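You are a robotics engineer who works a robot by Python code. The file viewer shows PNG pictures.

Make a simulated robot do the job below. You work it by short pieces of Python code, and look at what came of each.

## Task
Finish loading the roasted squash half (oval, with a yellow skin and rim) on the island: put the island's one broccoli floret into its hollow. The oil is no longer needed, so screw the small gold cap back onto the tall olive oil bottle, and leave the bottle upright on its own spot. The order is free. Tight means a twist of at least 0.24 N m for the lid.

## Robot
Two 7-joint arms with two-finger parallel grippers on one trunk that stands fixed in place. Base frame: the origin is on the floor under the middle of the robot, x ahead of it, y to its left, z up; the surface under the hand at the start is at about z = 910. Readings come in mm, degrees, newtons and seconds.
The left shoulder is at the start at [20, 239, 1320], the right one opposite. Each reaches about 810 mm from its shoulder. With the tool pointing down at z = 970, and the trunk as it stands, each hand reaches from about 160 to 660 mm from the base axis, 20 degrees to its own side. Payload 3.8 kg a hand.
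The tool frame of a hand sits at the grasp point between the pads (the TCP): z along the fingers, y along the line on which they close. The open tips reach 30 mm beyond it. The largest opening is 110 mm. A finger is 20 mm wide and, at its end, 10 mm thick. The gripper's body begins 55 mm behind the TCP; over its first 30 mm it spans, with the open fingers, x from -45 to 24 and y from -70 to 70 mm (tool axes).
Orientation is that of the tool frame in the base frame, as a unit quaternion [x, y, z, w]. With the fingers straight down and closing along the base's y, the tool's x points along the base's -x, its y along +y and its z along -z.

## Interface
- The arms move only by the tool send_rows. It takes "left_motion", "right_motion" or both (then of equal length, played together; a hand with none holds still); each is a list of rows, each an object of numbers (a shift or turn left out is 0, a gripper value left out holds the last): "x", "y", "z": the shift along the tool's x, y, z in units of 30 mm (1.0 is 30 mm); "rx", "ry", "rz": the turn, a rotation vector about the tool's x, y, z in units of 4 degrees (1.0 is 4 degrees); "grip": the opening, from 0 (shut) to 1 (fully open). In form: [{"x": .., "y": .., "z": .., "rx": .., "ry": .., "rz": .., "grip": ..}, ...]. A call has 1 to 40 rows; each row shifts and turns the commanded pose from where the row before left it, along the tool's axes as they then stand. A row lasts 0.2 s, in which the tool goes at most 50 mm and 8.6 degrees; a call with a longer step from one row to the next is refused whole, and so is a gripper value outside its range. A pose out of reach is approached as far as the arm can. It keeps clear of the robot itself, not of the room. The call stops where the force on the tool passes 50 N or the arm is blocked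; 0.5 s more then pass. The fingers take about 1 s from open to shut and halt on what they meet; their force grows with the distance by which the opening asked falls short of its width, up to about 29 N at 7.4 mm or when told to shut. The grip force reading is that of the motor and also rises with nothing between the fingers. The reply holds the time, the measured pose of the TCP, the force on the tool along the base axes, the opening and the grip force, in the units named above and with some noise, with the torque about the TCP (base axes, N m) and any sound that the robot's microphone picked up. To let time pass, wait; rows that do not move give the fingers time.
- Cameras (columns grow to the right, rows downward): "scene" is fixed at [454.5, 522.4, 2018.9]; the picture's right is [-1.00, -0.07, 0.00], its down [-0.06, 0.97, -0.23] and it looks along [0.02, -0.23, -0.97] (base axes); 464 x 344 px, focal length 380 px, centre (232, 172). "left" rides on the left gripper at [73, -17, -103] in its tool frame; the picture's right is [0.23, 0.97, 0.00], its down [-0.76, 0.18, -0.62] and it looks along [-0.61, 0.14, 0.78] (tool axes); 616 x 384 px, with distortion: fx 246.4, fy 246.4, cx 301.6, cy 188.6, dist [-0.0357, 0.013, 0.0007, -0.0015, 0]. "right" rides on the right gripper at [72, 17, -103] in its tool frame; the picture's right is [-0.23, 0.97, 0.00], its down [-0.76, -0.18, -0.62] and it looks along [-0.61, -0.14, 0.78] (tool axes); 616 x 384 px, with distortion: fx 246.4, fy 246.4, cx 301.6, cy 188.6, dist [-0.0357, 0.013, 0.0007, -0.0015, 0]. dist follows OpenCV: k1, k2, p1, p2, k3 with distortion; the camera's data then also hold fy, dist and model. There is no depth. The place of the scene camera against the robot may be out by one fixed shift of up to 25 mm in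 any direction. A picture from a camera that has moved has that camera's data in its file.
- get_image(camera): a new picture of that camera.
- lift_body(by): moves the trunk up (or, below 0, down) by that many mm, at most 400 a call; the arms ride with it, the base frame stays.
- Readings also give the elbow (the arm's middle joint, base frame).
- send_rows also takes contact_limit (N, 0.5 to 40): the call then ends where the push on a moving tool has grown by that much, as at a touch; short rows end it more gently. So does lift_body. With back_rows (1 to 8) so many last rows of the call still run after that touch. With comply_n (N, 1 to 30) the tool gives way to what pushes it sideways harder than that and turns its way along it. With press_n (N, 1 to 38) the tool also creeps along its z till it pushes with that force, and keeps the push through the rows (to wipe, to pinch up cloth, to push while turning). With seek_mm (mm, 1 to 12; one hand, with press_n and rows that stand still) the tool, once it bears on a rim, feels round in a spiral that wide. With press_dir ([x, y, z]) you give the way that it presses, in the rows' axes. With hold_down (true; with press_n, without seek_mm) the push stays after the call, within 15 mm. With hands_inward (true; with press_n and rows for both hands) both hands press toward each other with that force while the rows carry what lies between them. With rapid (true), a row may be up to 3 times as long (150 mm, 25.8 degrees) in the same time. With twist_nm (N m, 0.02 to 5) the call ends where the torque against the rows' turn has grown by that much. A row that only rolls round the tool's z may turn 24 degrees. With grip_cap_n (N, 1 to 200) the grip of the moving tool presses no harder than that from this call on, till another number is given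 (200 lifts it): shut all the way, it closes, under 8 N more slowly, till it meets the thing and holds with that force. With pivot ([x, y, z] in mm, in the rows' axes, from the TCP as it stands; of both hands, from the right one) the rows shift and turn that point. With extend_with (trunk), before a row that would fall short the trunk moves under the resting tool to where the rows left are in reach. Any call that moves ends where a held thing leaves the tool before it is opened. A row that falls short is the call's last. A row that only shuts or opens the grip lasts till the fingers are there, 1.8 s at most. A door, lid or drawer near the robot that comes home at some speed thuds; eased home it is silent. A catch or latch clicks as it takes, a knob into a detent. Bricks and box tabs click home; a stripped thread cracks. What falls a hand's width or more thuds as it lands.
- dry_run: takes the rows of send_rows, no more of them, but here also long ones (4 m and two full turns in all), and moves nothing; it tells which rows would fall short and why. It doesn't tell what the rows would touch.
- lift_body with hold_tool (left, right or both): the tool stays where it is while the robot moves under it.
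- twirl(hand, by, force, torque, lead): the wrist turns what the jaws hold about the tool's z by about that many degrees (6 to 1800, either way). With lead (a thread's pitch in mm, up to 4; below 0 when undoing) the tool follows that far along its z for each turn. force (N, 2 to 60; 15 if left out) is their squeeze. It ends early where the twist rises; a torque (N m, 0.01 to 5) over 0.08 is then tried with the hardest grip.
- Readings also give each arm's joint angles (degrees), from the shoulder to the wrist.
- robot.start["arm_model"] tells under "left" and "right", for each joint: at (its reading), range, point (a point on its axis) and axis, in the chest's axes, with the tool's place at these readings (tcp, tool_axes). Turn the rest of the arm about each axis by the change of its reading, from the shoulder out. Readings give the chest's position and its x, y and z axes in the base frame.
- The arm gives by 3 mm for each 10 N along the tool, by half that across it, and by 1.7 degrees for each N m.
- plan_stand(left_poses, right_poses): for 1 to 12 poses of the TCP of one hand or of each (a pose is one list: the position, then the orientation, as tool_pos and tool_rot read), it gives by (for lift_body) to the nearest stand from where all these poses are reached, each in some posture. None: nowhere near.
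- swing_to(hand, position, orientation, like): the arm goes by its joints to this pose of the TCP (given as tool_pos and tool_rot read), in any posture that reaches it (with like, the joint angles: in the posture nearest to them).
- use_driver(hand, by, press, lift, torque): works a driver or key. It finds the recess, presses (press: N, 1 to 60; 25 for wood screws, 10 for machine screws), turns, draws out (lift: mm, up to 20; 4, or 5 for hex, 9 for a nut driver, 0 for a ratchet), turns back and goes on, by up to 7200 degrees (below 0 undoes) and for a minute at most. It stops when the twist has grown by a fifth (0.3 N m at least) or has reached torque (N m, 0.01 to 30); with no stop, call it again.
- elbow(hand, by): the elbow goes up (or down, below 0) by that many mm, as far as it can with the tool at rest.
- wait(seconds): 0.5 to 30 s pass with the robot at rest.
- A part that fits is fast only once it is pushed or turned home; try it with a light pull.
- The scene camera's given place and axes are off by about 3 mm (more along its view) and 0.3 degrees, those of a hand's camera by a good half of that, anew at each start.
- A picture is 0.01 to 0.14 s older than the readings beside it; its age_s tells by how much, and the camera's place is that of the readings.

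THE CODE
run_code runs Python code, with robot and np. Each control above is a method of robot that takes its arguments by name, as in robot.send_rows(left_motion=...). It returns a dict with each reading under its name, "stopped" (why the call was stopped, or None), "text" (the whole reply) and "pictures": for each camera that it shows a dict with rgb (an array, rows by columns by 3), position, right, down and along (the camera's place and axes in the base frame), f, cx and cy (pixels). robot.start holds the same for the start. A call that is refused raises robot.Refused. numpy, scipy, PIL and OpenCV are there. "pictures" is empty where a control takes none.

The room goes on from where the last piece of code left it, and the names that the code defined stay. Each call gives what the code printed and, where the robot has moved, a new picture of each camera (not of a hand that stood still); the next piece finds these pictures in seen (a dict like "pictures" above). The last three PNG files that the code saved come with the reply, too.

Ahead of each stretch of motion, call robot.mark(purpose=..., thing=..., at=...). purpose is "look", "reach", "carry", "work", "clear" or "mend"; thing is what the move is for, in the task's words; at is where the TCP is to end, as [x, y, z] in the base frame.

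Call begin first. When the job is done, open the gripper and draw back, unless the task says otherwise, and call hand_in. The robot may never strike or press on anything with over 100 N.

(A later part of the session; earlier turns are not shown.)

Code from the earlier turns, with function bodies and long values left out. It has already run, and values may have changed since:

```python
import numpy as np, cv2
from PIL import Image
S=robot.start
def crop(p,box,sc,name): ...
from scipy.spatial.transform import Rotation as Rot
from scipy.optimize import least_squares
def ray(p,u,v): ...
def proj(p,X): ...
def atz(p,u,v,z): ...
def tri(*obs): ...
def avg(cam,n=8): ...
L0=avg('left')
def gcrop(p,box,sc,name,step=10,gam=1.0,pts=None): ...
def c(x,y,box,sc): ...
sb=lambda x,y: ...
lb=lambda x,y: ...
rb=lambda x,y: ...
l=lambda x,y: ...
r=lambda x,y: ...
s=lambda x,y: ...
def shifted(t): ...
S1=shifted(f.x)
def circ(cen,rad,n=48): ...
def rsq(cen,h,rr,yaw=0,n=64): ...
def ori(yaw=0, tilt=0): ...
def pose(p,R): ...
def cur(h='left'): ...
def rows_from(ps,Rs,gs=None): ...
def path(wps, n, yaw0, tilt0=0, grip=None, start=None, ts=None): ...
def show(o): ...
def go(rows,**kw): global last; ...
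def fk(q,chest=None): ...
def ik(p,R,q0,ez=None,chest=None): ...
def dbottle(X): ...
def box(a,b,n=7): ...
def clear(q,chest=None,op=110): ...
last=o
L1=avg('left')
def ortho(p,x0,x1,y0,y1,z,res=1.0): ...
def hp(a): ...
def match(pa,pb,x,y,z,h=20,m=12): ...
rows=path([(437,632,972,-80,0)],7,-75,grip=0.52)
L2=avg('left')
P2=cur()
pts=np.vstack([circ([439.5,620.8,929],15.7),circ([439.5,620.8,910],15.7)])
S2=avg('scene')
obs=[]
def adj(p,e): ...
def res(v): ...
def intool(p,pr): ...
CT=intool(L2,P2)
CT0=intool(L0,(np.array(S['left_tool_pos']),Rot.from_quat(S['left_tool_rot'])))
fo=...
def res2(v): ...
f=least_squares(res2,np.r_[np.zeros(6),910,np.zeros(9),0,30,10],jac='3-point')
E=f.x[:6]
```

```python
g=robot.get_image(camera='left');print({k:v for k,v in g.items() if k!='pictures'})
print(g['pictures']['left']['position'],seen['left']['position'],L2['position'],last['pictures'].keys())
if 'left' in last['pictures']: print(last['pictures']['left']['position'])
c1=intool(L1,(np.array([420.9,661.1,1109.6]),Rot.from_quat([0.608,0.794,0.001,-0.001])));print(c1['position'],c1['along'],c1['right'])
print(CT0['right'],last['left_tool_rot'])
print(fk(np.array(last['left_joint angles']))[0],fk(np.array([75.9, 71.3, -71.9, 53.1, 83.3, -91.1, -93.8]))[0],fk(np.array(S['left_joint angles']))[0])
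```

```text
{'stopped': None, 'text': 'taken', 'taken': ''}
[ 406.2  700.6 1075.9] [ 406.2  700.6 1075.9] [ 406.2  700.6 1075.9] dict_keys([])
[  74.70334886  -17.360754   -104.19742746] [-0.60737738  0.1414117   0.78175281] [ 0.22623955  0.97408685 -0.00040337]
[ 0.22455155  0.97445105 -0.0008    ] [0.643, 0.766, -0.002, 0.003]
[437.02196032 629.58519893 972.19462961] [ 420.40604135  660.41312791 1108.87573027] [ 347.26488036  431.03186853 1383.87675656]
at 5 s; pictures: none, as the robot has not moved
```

```python
CAM=adj(CT,E)   # hand camera in the tool frame, fitted on the fingertips
def campic(n=6):
    p=avg('left',n);q=dict(p);t,R=cur();q['position']=t+R.apply(CAM['position'])
    for k in ('right','down','along'):q[k]=R.apply(CAM[k])
    q['raw']=p;return q
robot.mark(purpose='reach',thing='small gold cap',at=[438.8,620.4,943])
rows=path([(438.4,621.8,956,-80,0),(438.8,620.5,943,-80,0)],5,-80)
o=go(rows,contact_limit=5)
L3=campic();p,R=cur()
pts=p+R.apply(np.vstack([circ([0,0,p[2]-929],15.7),circ([0,0,p[2]-910],15.7)]))
gcrop(L3,(220,90,380,220),8,'a.png',10,0.7,proj(L3,pts))
```

```text
max step 10.2 0.1
time: 6.8
left_tool_pos: [439.4, 622.7, 944.6]
left_tool_rot: [0.642, 0.767, 0.001, 0.001]
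left_ft_force: [-0.5, 0.3, 0.0]
left_torque: [-0.01, -0.01, -0.01]
left_opening: 57.6
left_grip_force: 0.1
left_joint angles: [59.5, 60.7, -75.8, 44.4, 88.8, -70.5, -97.9]
left_elbow: [179.5, 504.5, 1233.3]
right_tool_pos: [420.6, 5.4, 1353.6]
right_tool_rot: [-0.001, 1.0, 0.0, 0.0]
right_ft_force: [-0.1, 0.0, -0.2]
right_torque: [0.0, 0.01, 0.03]
right_opening: 109.9
right_grip_force: 0.0
right_joint angles: [111.6, 8.4, -78.7, 77.6, -71.3, 107.9, -105.8]
right_elbow: [319.7, -255.8, 1441.7]
left joints allow a turn about the tool's z of: [70.0, -270.0]
trunk travel left (down, up): [-416.0, 154.0]
chest position: [0.5, -0.3, 1319.3]
chest axes: [[1.0, 0.0, 0.0], [0.0, 1.0, 0.0], [0.0, 0.0, 1.0]]
at 7 s; pictures: scene, left, a.png
```

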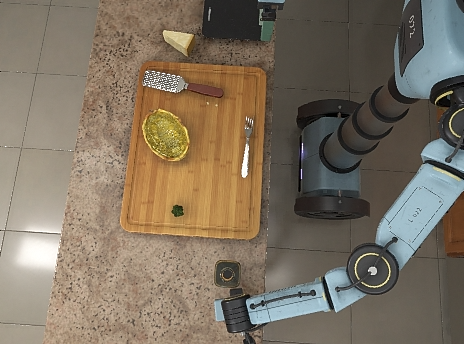

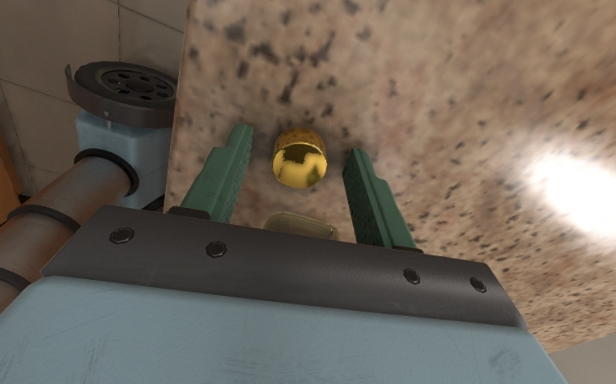

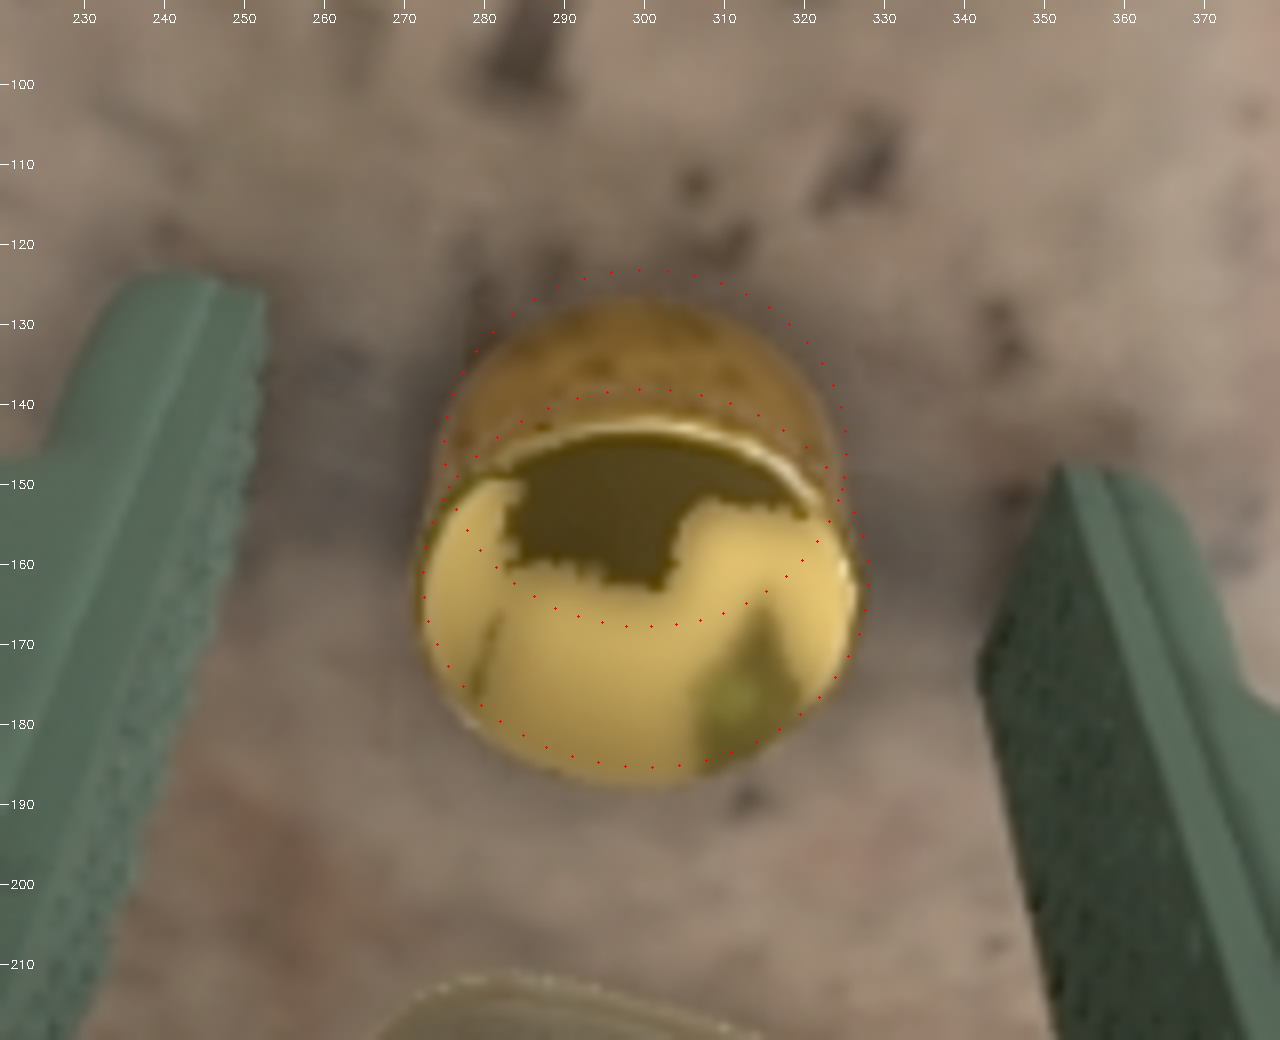

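```python
p,R=cur();d=R.inv().apply([-0.4,-1.6,-1.3])/30
o=go([dict(x=float(d[0]),y=float(d[1]),z=float(d[2]),grip=0.42),dict(grip=0.36),dict(grip=0.0),dict(),dict()])
L3=campic();p,R=cur();PG=cur()
pts=p+R.apply(np.vstack([circ([0,0,p[2]-929],15.7),circ([0,0,p[2]-910],15.7)]))
gcrop(L3,(220,90,380,220),8,'a.png',10,0.7,proj(L3,pts))
```

```text
time: 8.3
left_tool_pos: [439.3, 619.7, 941.6]
left_tool_rot: [0.642, 0.767, -0.001, -0.003]
left_ft_force: [-0.3, -0.8, -0.7]
left_mean force: [-0.02, 0.01, 0.01]
left_torque: [0.0, 0.0, -0.02]
left_opening: 31.9
left_grip_force: 29.0
left_joint angles: [59.6, 60.2, -76.0, 43.8, 88.7, -70.8, -97.9]
left_elbow: [184.0, 506.4, 1232.7]
right_tool_pos: [420.6, 5.4, 1353.6]
right_tool_rot: [-0.001, 1.0, 0.0, 0.0]
right_ft_force: [-0.6, 0.0, 0.1]
right_mean force: [0.14, -0.11, -0.17]
right_torque: [-0.01, -0.02, 0.02]
right_opening: 109.9
right_grip_force: 0.0
right_joint angles: [111.6, 8.4, -78.7, 77.6, -71.3, 107.9, -105.8]
right_elbow: [319.7, -255.8, 1441.7]
left joints allow a turn about the tool's z of: [70.0, -270.0]
trunk travel left (down, up): [-416.0, 154.0]
chest position: [0.5, -0.3, 1319.3]
chest axes: [[1.0, 0.0, 0.0], [0.0, 1.0, 0.0], [0.0, 0.0, 1.0]]
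at 8 s; pictures: scene, left, a.png
```

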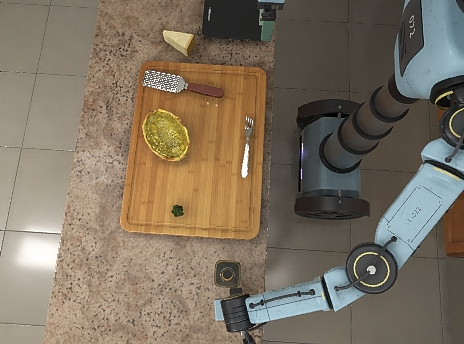

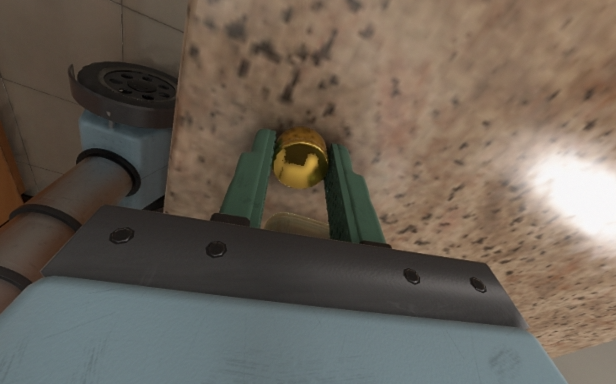

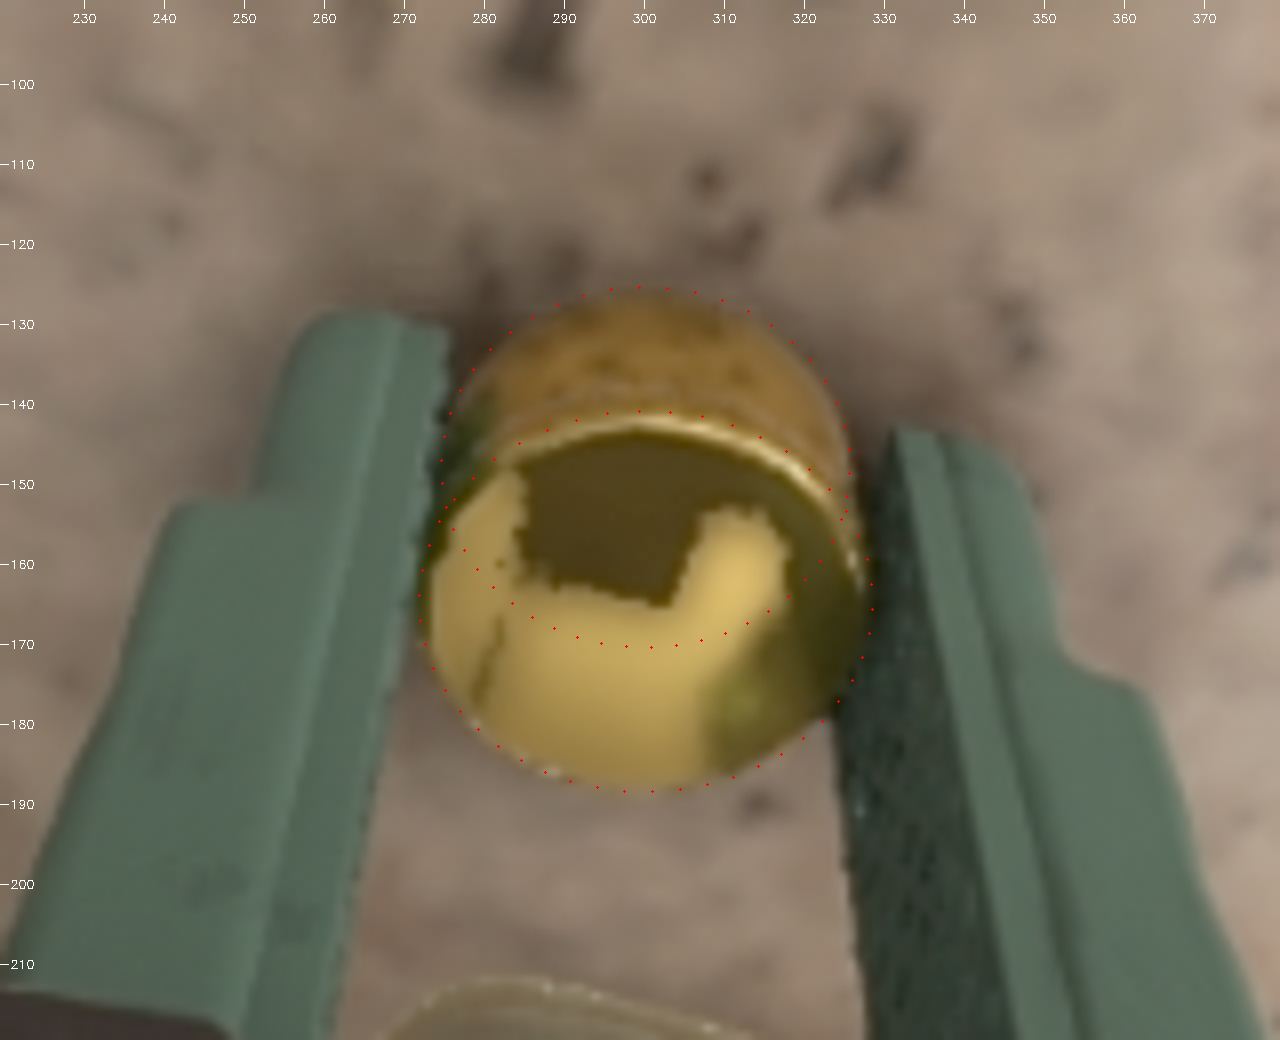

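```python
def apply_rows(st,rows):
    p,R=st;out=[]
    for q in rows:
        p=p+R.apply(30*np.array([q.get(k,0) for k in 'xyz'],float));R=R*Rot.from_rotvec(4*np.array([q.get(k,0) for k in ('rx','ry','rz')],float),degrees=True);out.append((p,R))
    return out
st=(np.array([420,660,1110.]),ori(-75))
st=apply_rows(st,path([(437,632,972,-80,0)],7,-75,start=(np.array([420.9,661.1,1109.6]),Rot.from_quat([0.608,0.794,0.001,-0.001]))))[-1]
st=apply_rows(st,rows)[-1]
CMD=apply_rows(st,[dict(x=d[0],y=d[1],z=d[2])])[-1];print(CMD[0],CMD[1].as_quat())
rowsC=path([(436,634,965,-76,0),(430,650,1080,-10,0),(436,635,1215,80,0),(455,578,1258,135,0),(468.3,539.5,1248,165,0)],38,-80,start=CMD,ts=[0,.05,.30,.66,.87,1])
q=np.array(last['left_joint angles'])
for i,(p,R) in enumerate(apply_rows(CMD,rowsC)):
    q,e,el=ik(p,R,q,1233+(p[2]-942)*.42)
    if i<6 or i%3==1: print(i,p.round(),q[[0,5,6]],e,{k:int(v) for k,v in clear(q,op=32).items()})
print(robot.dry_run(left_motion=rowsC)['text'])
```

```text
max step 32.2 1.2
[439.21804984 619.80094986 942.54021941] [ 0.64340419  0.76552344  0.0010472  -0.00195525]
max step 13.7 8.9
0 [439. 622. 945.] [ 60.  -70.7 -97.6] 0.0 {'fing': 40, 'body': 27, 'boss': 7, 'cam': 76, 'wrist': 3, 'fore': 13}
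1 [438. 627. 953.] [ 60.6 -71.5 -97.3] 0.0 {'fing': 47, 'body': 33, 'boss': 13, 'cam': 82, 'wrist': 10, 'fore': 20}
2 [436. 634. 964.] [ 61.6 -72.9 -95.6] 0.0 {'fing': 52, 'body': 39, 'boss': 19, 'cam': 88, 'wrist': 20, 'fore': 30}
3 [435. 637. 977.] [ 62.5 -74.5 -91.5] 0.0 {'fing': 56, 'body': 44, 'boss': 23, 'cam': 92, 'wrist': 30, 'fore': 40}
4 [434. 640. 990.] [ 63.6 -76.1 -85.7] 0.0 {'fing': 58, 'body': 44, 'boss': 25, 'cam': 93, 'wrist': 40, 'fore': 50}
5 [ 433.  643. 1004.] [ 64.9 -77.7 -78.6] 0.0 {'fing': 58, 'body': 45, 'boss': 26, 'cam': 94, 'wrist': 43, 'fore': 53}
7 [ 431.  647. 1030.] [ 68.  -80.8 -61.8] 0.0 {'fing': 53, 'body': 37, 'boss': 33, 'cam': 86, 'wrist': 49, 'fore': 59}
10 [ 430.  650. 1069.] [ 73.7 -85.2 -35.2] 0.0 {'fing': 49, 'body': 20, 'boss': 50, 'cam': 72, 'wrist': 66, 'fore': 76}
13 [ 430.  650. 1105.] [ 80.1 -89.2 -12.6] 0.0 {'fing': 50, 'body': 40, 'boss': 74, 'cam': 73, 'wrist': 88, 'fore': 98}
16 [ 431.  647. 1140.] [ 87.  -93.1   9. ] 0.0 {'fing': 46, 'body': 40, 'boss': 88, 'cam': 59, 'wrist': 112, 'fore': 122}
19 [ 433.  644. 1173.] [ 93.6 -96.8  30.4] 0.0 {'fing': 48, 'body': 43, 'boss': 99, 'cam': 67, 'wrist': 139, 'fore': 147}
22 [ 435.  638. 1202.] [  98.8 -100.    52. ] 0.0 {'fing': 61, 'body': 69, 'boss': 114, 'cam': 83, 'wrist': 162, 'fore': 168}
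25 [ 438.  630. 1225.] [ 102.7 -102.6   74.9] 0.0 {'fing': 62, 'body': 95, 'boss': 127, 'cam': 106, 'wrist': 180, 'fore': 184}
28 [ 446.  606. 1247.] [ 105.9 -105.1  101.6] 0.0 {'fing': 46, 'body': 106, 'boss': 129, 'cam': 127, 'wrist': 193, 'fore': 195}
31 [ 455.  579. 1258.] [ 107.  -106.2  128.4] 0.0 {'fing': 29, 'body': 113, 'boss': 122, 'cam': 138, 'wrist': 199, 'fore': 198}
34 [ 463.  554. 1255.] [ 106.1 -105.7  153. ] 0.0 {'fing': 25, 'body': 110, 'boss': 112, 'cam': 135, 'wrist': 195, 'fore': 193}
37 [ 468.  540. 1248.] [ 104.8 -104.9  166.4] 0.0 {'fing': 18, 'body': 103, 'boss': 104, 'cam': 128, 'wrist': 188, 'fore': 186}
every row is in reach
at 8 s; pictures: scene
```

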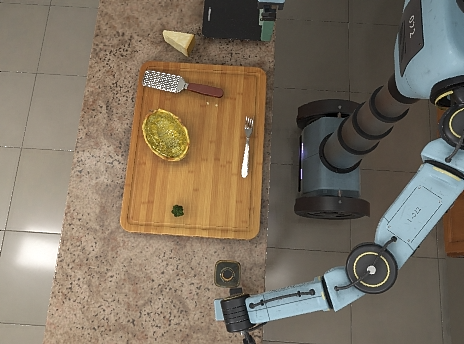

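```python
def go(rows,**kw):
    global last,CMD
    o=robot.send_rows(left_motion=rows,**kw); last=o; CMD=apply_rows(CMD,rows)[-1]
    print('\n'.join(t for t in o['text'].split('\n') if not t.startswith(('right','chest','trunk'))));print('stopped:',o['stopped'],'cmd',CMD[0].round(1)); return o
rowsC=path([(436,634,965,-76,0),(430,652,1080,-10,0),(436,635,1215,80,0),(455,578,1258,133,0),(468.3,539.5,1248,163,0)],40,-80,start=CMD,ts=[0,.05,.30,.66,.87,1])
robot.mark(purpose='carry',thing='small gold cap to the olive oil bottle',at=[468.3,539.5,1222])
o=go(rowsC)
L4=campic();P4=cur()
print(L4['position'],L4['raw']['position'])
pts=np.vstack([circ([468.3,539.5,1197],13.5),circ([468.3,539.5,1180],15),rsq([468.5,539.5,910],29.5,11,1)])
gcrop(L4,(240,20,360,200),7,'a.png',10,0.7,proj(L4,pts))
gcrop(L4,(260,80,340,160),14,'b.png',10,0.7)
```

```text
max step 13.0 8.4
time: 16.8
left_tool_pos: [468.0, 538.3, 1248.0]
left_tool_rot: [0.989, -0.149, 0.001, -0.001]
left_ft_force: [0.3, 0.7, -0.5]
left_torque: [0.01, 0.03, 0.01]
left_opening: 31.9
left_grip_force: 29.0
left_joint angles: [86.7, 62.7, -61.0, 66.5, 77.2, -113.1, 163.7]
left_elbow: [193.4, 514.3, 1327.6]
left joints allow a turn about the tool's z of: [330.0, -10.0]
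stopped: None cmd [ 468.3  539.5 1248. ]
[ 543.12431484  533.21576562 1350.14822577] [ 541.8  533.6 1351.4]
at 17 s; pictures: scene, left, a.png, b.png
```

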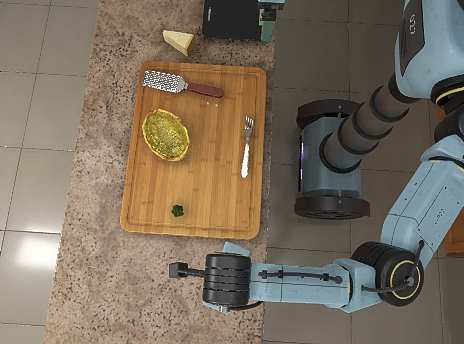

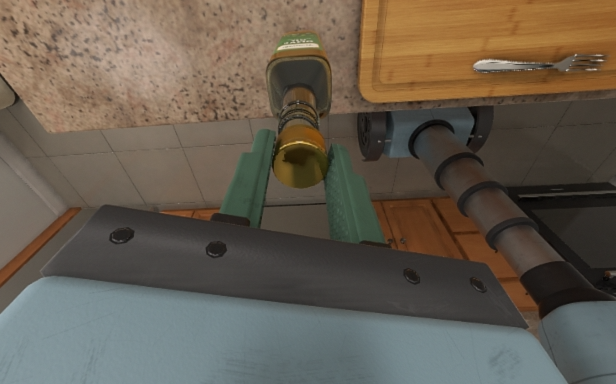

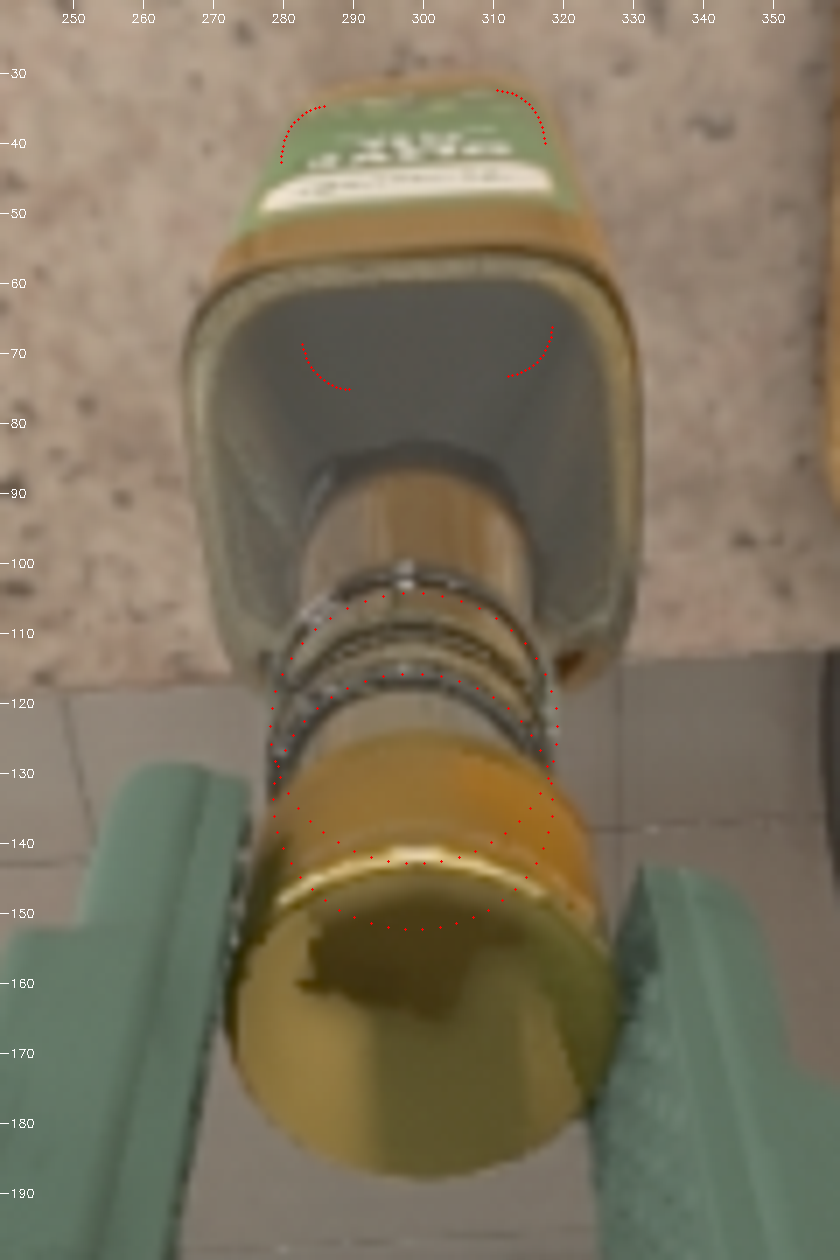

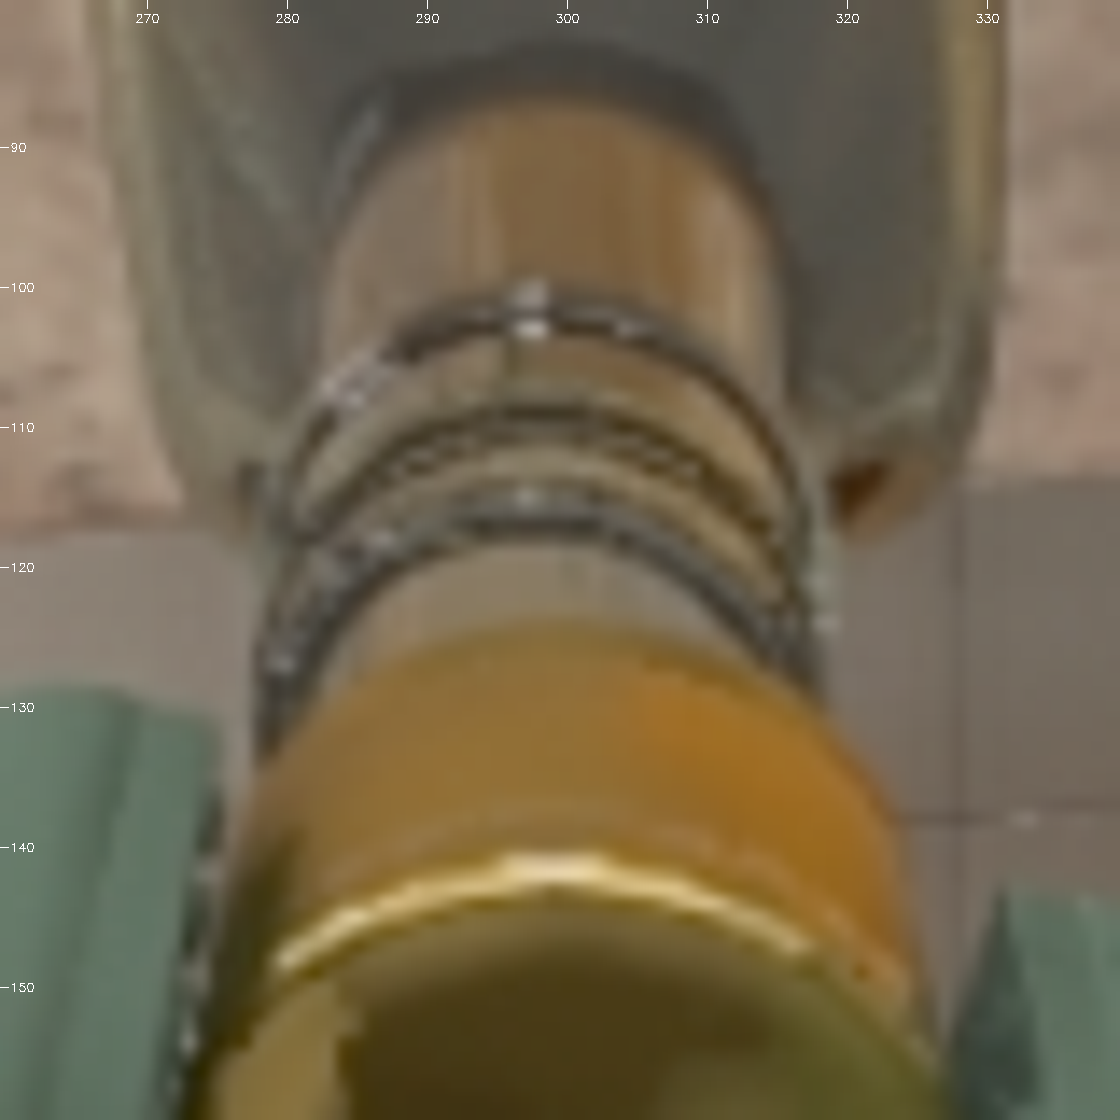

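```python
for nm,p,st in [('L1',L1,(np.array([420,660,1110.]),ori(-75))),('L3',L3['raw'],(np.array([439.2,619.8,942.5]),Rot.from_quat([0.6434,0.7655,0.001,-0.002]))),('L4',L4['raw'],CMD)]:
    t=intool(p,st);print(nm,t['position'].round(1),t['along'].round(3))
print(CAM['position'],CAM['along'])
def camat(rgb,st):
    q=dict(CAM);q['rgb']=rgb;t,R=st;q['position']=t+R.apply(CAM['position'])
    for k in ('right','down','along'):q[k]=R.apply(CAM[k])
    return q
L4c=camat(L4['rgb'],CMD)
ob=[]
for x in range(395,660,28):
    for y in list(range(130,420,35))+list(range(480,860,30)):
        z=931 if y<450 else 910
        uv=proj(L4c,[x,y,z])
        if not(12<uv[1]<125 and 15<uv[0]<600): continue
        m=match(L4c,L0,x,y,z,16,8)
        if m and m[2]>.8: ob.append((m[0],m[1],z))
print(len(ob),sum(o_[2]>920 for o_ in ob))
e4=[(298,113.7),(290,115.3),(306,115.2),(283,119.5),(313,119.6),(278.0,129),(318.3,129)]
e0=[(351.5,189.7),(362.2,181),(358.5,187.3),(345.8,186.5),(343.8,181),(360.5,175.5)]
for nm,C4 in (('cmd',L4c),('raw',L4['raw'])):
    def rs(v):
        A=adj(L0,v[:6]);C=adj(C4,np.r_[0,0,0,v[12:15]]);r=[*(v[:3]/2.5),*(v[3:6]/.3),v[6]/1.2,v[7]/2,*(v[12:15]/.3)]
        for a,b,z in ob: r+=list((proj(A,atz(C,*a,z+(v[6] if z==910 else v[7])))-b)/.3)
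        for cam,ee in ((C,e4),(A,e0)):
            for uv in ee: r.append((np.linalg.norm(atz(cam,*uv,v[10])[:2]-v[8:10])-v[11])/.35)
        return r
    f=least_squares(rs,np.r_[np.zeros(8),468,540,1197,14,0,0,0],jac='3-point',loss='soft_l1');print(nm,f.x.round(2),np.sqrt(np.diag(np.linalg.inv(f.jac.T@f.jac)))[8:12].round(2),f.fun[-13:].round(1))
# cap in the tool frame
eb=[(299.5,123.8),(288,126.5),(311,126.6),(280,133),(320,133.5)];et=[(300,187.8),(272,164),(328,165),(280,180.8),(320,181),(299,140.5)]
def rc(v): return [np.linalg.norm(atz(CAM,*uv,v[2])[:2]-v[:2])-v[4] for uv in eb]+[np.linalg.norm(atz(CAM,*uv,v[3])[:2]-v[:2])-v[4] for uv in et]+[(v[2]-32.5)*.3]
f=least_squares(rc,[0,0,32,13,16]);print(f.x.round(2),f.fun.round(2))
```

```text
L1 [  75.2  -16.4 -104. ] [-0.605  0.143  0.783]
L3 [  72.7  -16.8 -104.8] [-0.607  0.139  0.782]
L4 [  72.   -15.8 -103.4] [-0.608  0.139  0.782]
[  73.45908921  -17.50733372 -101.9854285 ] [-0.60490498  0.1493278   0.78212267]
69 31
cmd [   0.75   -0.12   -1.04    0.02    0.11   -0.3     0.14    0.06  468.35
  542.06 1196.63   14.07   -0.29   -0.42    0.02] [0.89 0.77 0.82 0.22] [ 0.1 -0.1 -0.   0.3 -0.1 -0.3 -0.4  3.5 -2.6  0.2 -1.3  0.5  1.1]
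raw [   0.46   -0.75   -3.13    0.03    0.12   -0.09    0.28    0.27  466.8
  541.54 1198.02   14.07   -0.2    -0.05    0.07] [0.92 0.58 0.86 0.22] [ 0.1 -0.1 -0.   0.3 -0.1 -0.3 -0.5  3.5 -2.7  0.2 -1.2  0.7  1. ]
[ 0.65 -0.35 32.49 12.03 15.43] [ 0.16  0.12 -0.13 -0.09 -0.19 -0.02 -0.07  0.02 -0.01  0.13  0.09 -0.  ]
at 17 s; pictures: none, as the robot has not moved
```

```python
for z in (49,51,53):
    f=least_squares(lambda v:[np.linalg.norm(atz(CAM,*uv,z)[:2]-v[:2])-v[2] for uv in e4],[0,0,14]);print(z,f.x.round(2),'move base',CMD[1].apply([f.x[0]-.65,f.x[1]+.35,0]).round(2))
pts=np.vstack([circ([468.0,540.5,1197],14.07)])
gcrop(L0,(335,160,370,195),28,'a.png',5,0.8,proj(L0,pts))
print(robot.dry_run(left_motion=[dict(z=1.1)]+[dict(rz=20)]*4)['text'])
```

```text
49 [ 1.78 -1.83 13.67] move base [1.51 1.09 0.  ]
51 [ 0.83 -1.63 13.86] move base [0.54 1.17 0.  ]
53 [-0.12 -1.42 14.04] move base [-0.43  1.25  0.  ]
every row is in reach
at 17 s; pictures: scene, a.png
```

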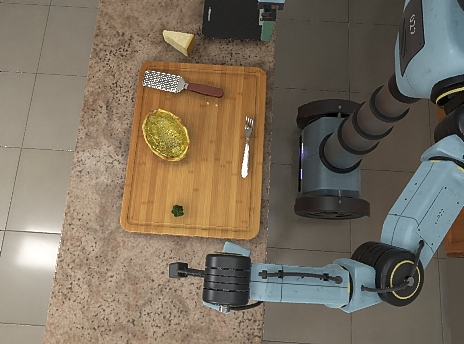

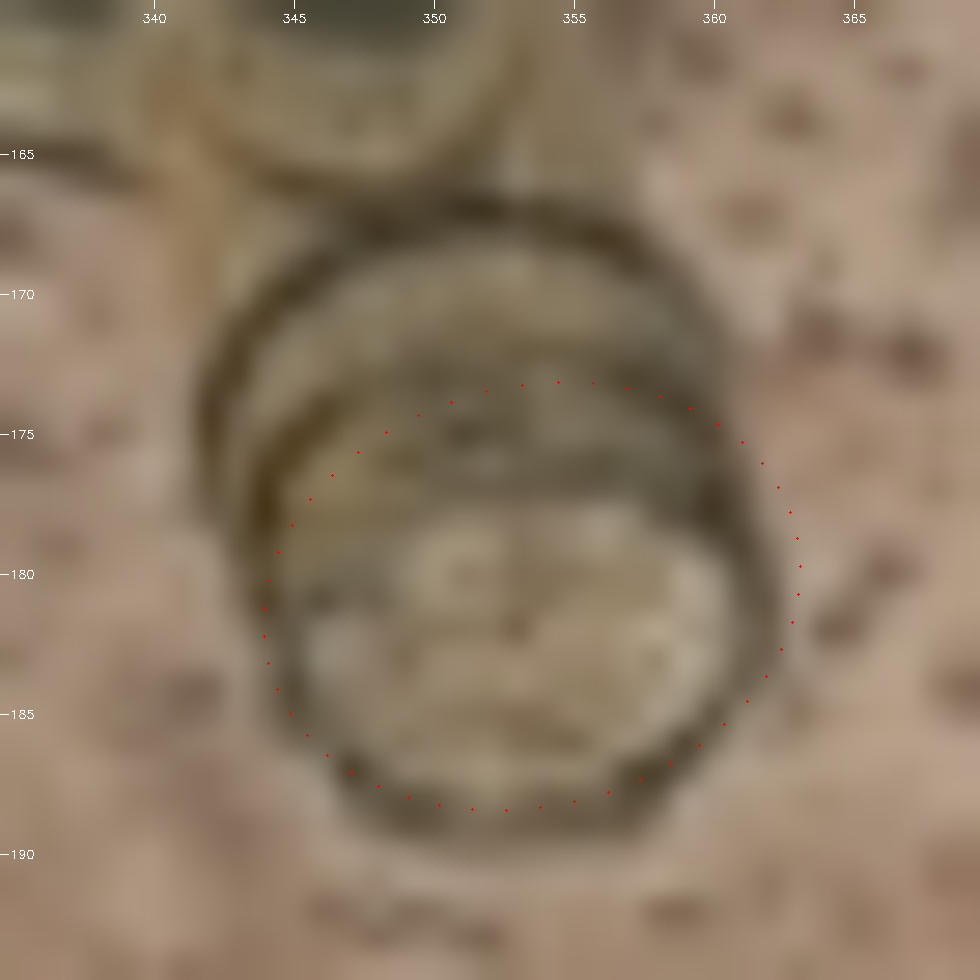

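```python
p0,R0c=CMD;Rt=ori(163)
ps=[p0,np.array([468.6,540.3,1243]),np.array([468.8,540.7,1238])]+[np.array([468.8,540.7,z]) for z in np.arange(1234,1208,-2.5)]
rows=rows_from(ps,[R0c]+[Rt]*(len(ps)-1))
robot.mark(purpose='carry',thing='small gold cap onto the olive oil bottle',at=[468.8,540.7,1215])
o=go(rows,contact_limit=3)
L5=campic();print(L5['raw']['position']-L4['raw']['position'])
gcrop(L5,(240,20,360,200),7,'a.png',10,0.7)
```

```text
time: 19.6
left_tool_pos: [468.8, 540.3, 1217.2]
left_tool_rot: [0.989, -0.149, 0.001, -0.001]
left_ft_force: [0.1, 0.1, 0.9]
left_torque: [-0.03, -0.06, 0.01]
left_opening: 31.9
left_grip_force: 28.7
left_joint angles: [82.3, 63.9, -60.8, 68.1, 77.8, -109.1, 164.1]
left_elbow: [189.5, 514.2, 1314.8]
left joints allow a turn about the tool's z of: [330.0, -10.0]
stopped in row 12 (left hand): the force on the tool changed by as much as was asked; the commanded pose now lies on the row's line, as far along as the tool got
stopped: stopped in row 12 (left hand): the force on the tool changed by as much as was asked; the commanded pose now lies on the row's line, as far along as the tool got cmd [ 468.8  540.7 1209. ]
[  0.1   2.7 -31.6]
at 20 s; pictures: scene, left, a.png
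```

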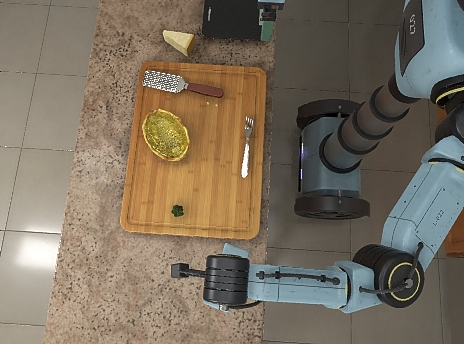

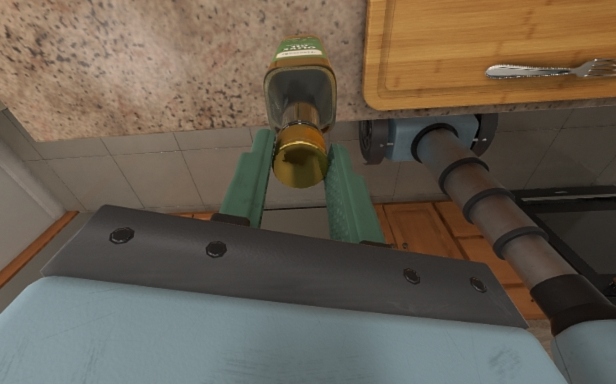

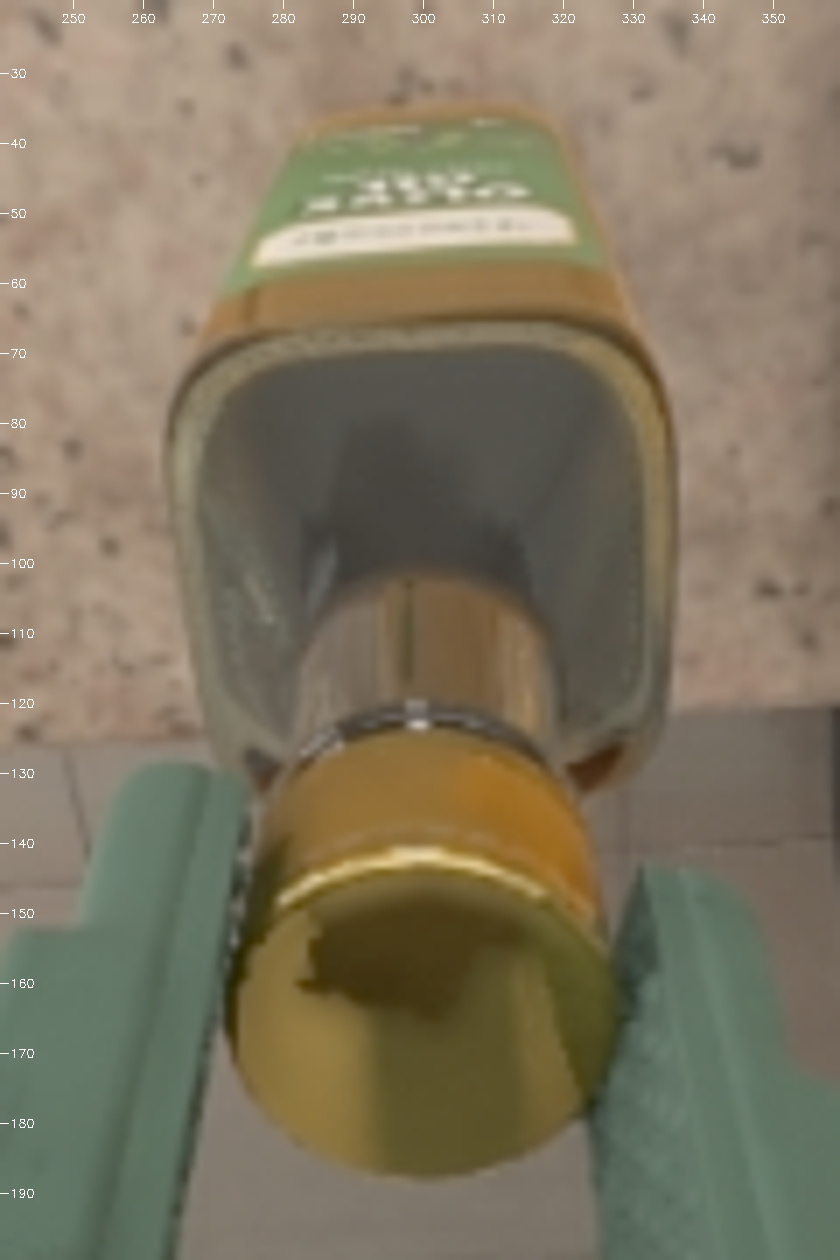

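```python
CMD=(np.array([468.8,540.7,1216.8]),ori(163))
robot.mark(purpose='work',thing='screw the small gold cap onto the olive oil bottle',at=[468.8,540.7,1213])
o=go([dict(rz=1.5)]+[dict(rz=3.5)]*6,press_n=12,twist_nm=0.3)
def bview(name='a.png'):
    L=campic();r=L['raw']
    a=ortho(r,410,530,480,600,1118,0.2)
    for x,y,z in rsq([468.0,540.5,0],30.5,11,1): cv2.circle(a,(int((x-410)*5),int((y-480)*5)),1,(255,0,0),-1)
    b=np.array(Image.fromarray(r['rgb']).crop((220,20,400,200)).resize((600,600),Image.BICUBIC))
    Image.fromarray((255*(np.hstack([a,b])/255.)**.75).astype(np.uint8)).save(name)
    x=cur()[1].apply([-1,0,0]);print('yaw',np.degrees(np.arctan2(x[1],x[0])).round(1),'cam z',r['position'][2])
    return L
L6=bview()
```

```text
time: 21.4
left_tool_pos: [469.6, 539.7, 1215.4]
left_tool_rot: [-0.598, 0.801, -0.002, 0.001]
left_ft_force: [1.0, 0.5, 9.5]
left_torque: [-0.05, 0.01, 0.01]
left_opening: 31.9
left_grip_force: 29.1
left_joint angles: [82.1, 63.8, -60.7, 67.6, 77.9, -108.9, 74.3]
left_elbow: [188.2, 515.5, 1312.7]
left joints allow a turn about the tool's z of: [240.0, -100.0]
stopped: None cmd [ 468.8  540.7 1216.8]
yaw 73.5 cam z 1319.3999999999999
at 21 s; pictures: scene, left, a.png
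```

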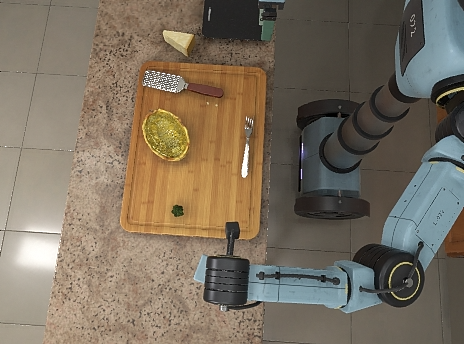

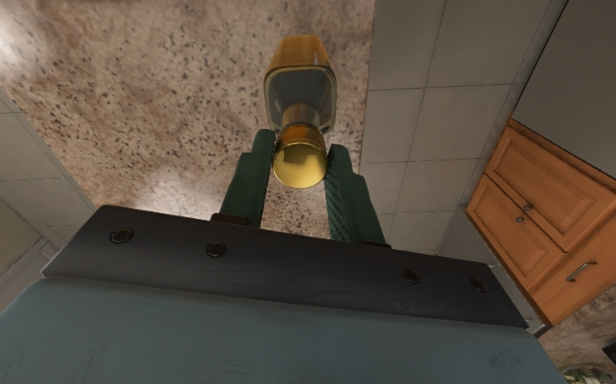

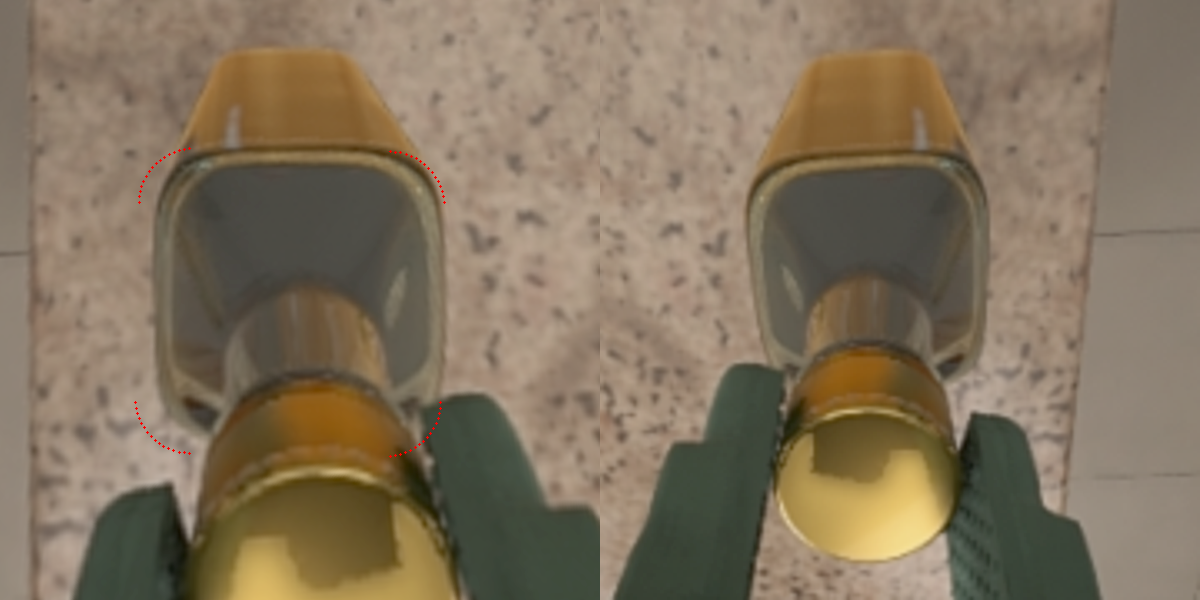

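```python
o=go([dict(rz=3.5)]*9+[dict(rz=1.5)]*17,press_n=22,twist_nm=0.16)
L7=bview()
```

```text
time: 26.7
left_tool_pos: [468.9, 538.7, 1213.8]
left_tool_rot: [0.822, 0.57, 0.0, 0.002]
left_ft_force: [-0.8, 0.1, 1.5]
left_torque: [-0.06, 0.02, -0.02]
left_opening: 31.9
left_grip_force: 29.1
left_joint angles: [81.7, 64.2, -60.4, 68.4, 78.2, -108.8, -109.3]
left_elbow: [181.5, 516.5, 1311.6]
left joints allow a turn about the tool's z of: [60.0, -280.0]
stopped in row 21 (left hand): the torque grew by the amount asked; the commanded pose is now the measured one
stopped: stopped in row 21 (left hand): the torque grew by the amount asked; the commanded pose is now the measured one cmd [ 468.8  540.7 1216.8]
yaw -110.5 cam z 1317.8833333333332
at 27 s; pictures: scene, left, a.png
```

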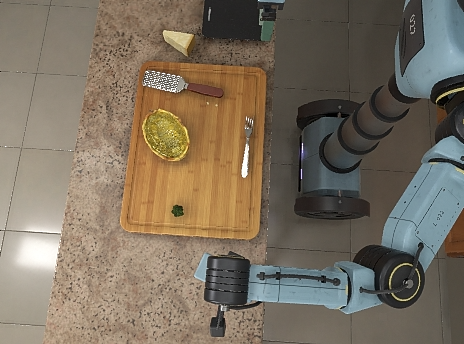

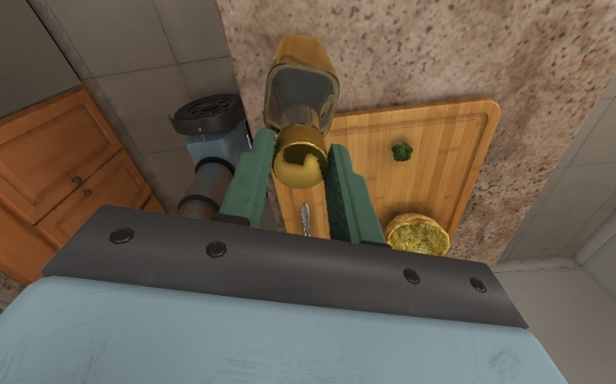

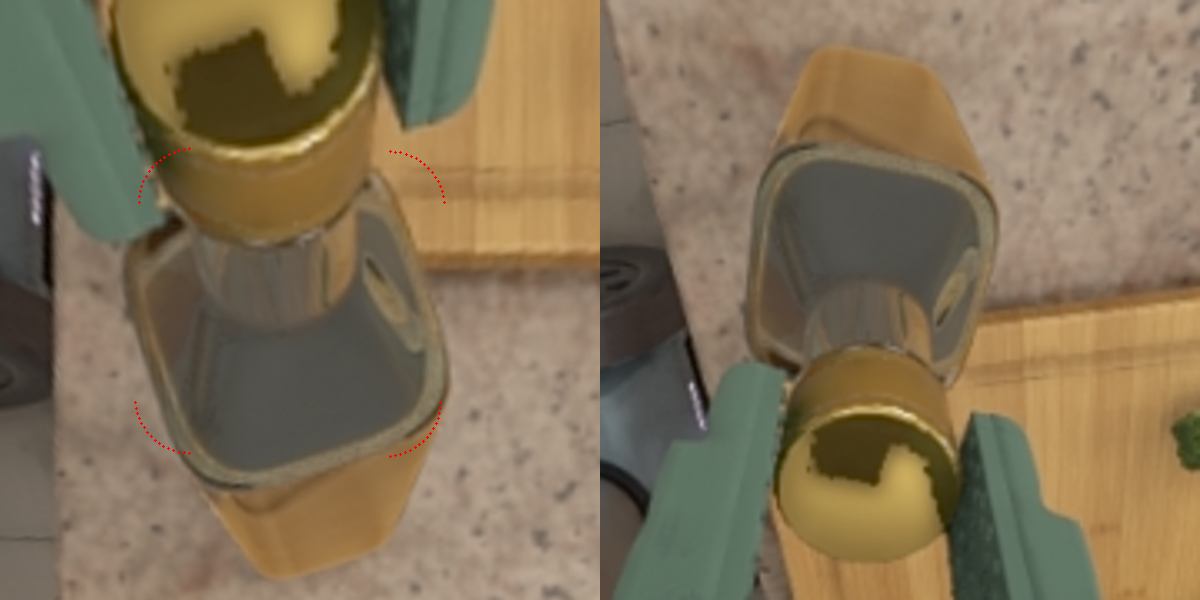

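```python
CMD=(np.array([468.8,540.0,1214.3]),ori(-110.5))
MR=robot.start['arm_model']['right']
ATr=np.array(MR['at']);RGr=np.array(MR['range']);PTr=np.array(MR['point']);AXr=np.array(MR['axis']);AXr/=np.linalg.norm(AXr,axis=1)[:,None]
def fkr(q):
    ch=np.array(last['chest position'],float);R=np.eye(3);t=np.zeros(3);pts=[]
    for i in range(7):
        pts.append(R@PTr[i]+t+ch);Ri=Rot.from_rotvec(AXr[i]*np.radians(q[i]-ATr[i])).as_matrix()
        t=t+R@(PTr[i]-Ri@PTr[i]);R=R@Ri
    return R@np.array(MR['tcp'])+t+ch,Rot.from_matrix(R@np.array(MR['tool_axes']).T),np.array(pts)
def ikr(p,R,q0,m=5):
    def res(q):
        a,b,pts=fkr(q);return [*(a-p),*(5*(b*R.inv()).as_rotvec(degrees=True)),*(0.004*(q-q0))]
    lo=RGr[:,0]+m;hi=RGr[:,1]-m;lo[3]=25
    f=least_squares(res,np.clip(q0,lo+.1,hi-.1),bounds=(lo,hi));return f.x.round(1),round(float(np.linalg.norm(f.fun[:6])),2),fkr(f.x)[2][3].round()
for hd in (72,90):
  for tilt in (90,70):
    for xy in [(400,330),(450,320),(450,290),(490,270)]:
        print(hd,tilt,xy,ikr(np.array([*xy,1110.]),ori(hd,tilt),np.array([75,-10,-70,60,0,30,-105.])))
C7=camat(L7['rgb'],CMD)
pts=np.vstack([rsq([468.8,540,z],29.5,11,-18) for z in (910,1112)])
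gcrop(C7,(240,20,360,200),7,'a.png',10,0.7,proj(C7,pts))
gcrop(C7,(360,125,470,265),9,'b.png',10,0.7)
```

```text
72 90 (400, 330) (array([ 35.1, -18. , -61.4,  68.1,  60.2, -12.2, -36.6]), 0.0, array([ 203., -115., 1086.]))
72 90 (450, 320) (array([ 58.3, -13.8, -87. ,  58. ,  65.9,   7.3,  -7.6]), 0.0, array([ 281., -134., 1163.]))
72 90 (450, 290) (array([ 36.3, -15.3, -53.3,  66.3,  80.9, -18.9, -58.8]), 0.0, array([ 215., -131., 1087.]))
72 90 (490, 270) (array([ 65.4,  -6.9, -94.7,  59.6,  60.5,  13.5,   8.6]), 0.0, array([ 307., -171., 1189.]))
72 70 (400, 330) (array([ 44.8, -18. , -65.5,  72.4,  34.5, -35.4,   0.3]), 0.0, array([ 239., -114., 1120.]))
72 70 (450, 320) (array([ 50.6, -18. , -63.8,  62.8,  48.5, -31.1, -10.8]), 0.0, array([ 259., -114., 1143.]))
72 70 (450, 290) (array([ 40.2, -18. , -50.5,  70.8,  43. , -41.4, -21.7]), 0.0, array([ 228., -118., 1106.]))
72 70 (490, 270) (array([ 44.5, -16.8, -47.6,  64.6,  52.2, -40.6, -29.8]), 0.0, array([ 246., -125., 1121.]))
90 90 (400, 330) (array([  72. ,  -16.5, -109.4,   55. ,   48.1,   25.3,   32.5]), 0.0, array([ 303., -121., 1220.]))
90 90 (450, 320) (array([ 63.7, -18. , -90.1,  40.8,   0.1,  31. ,  63.6]), 3.15, array([ 287., -111., 1191.]))
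90 90 (450, 290) (array([  73.9,  -13.3, -111. ,   49.8,   40.2,   32.7,   43.5]), 0.0, array([ 313., -138., 1227.]))
90 90 (490, 270) (array([  72.3,  -15. , -108.7,   37.2,   28.4,   40.6,   55. ]), 0.0, array([ 307., -129., 1221.]))
90 70 (400, 330) (array([ 52.6, -18. , -65.6,  60.9,  79.1, -37. , -40.6]), 0.0, array([ 264., -114., 1151.]))
90 70 (450, 320) (array([ 66.1, -18. , -79.9,  46.6, 116.8, -30.8, -60.7]), 0.01, array([ 294., -112., 1206.]))
90 70 (450, 290) (array([ 49.7, -18. , -50.8,  56.6,  77.8, -47.8, -52.6]), 0.0, array([ 261., -118., 1143.]))
90 70 (490, 270) (array([ 55.1, -18. , -48.9,  46.4,  87. , -49.5, -62.1]), 0.0, array([ 277., -118., 1167.]))
at 27 s; pictures: a.png, b.png
```

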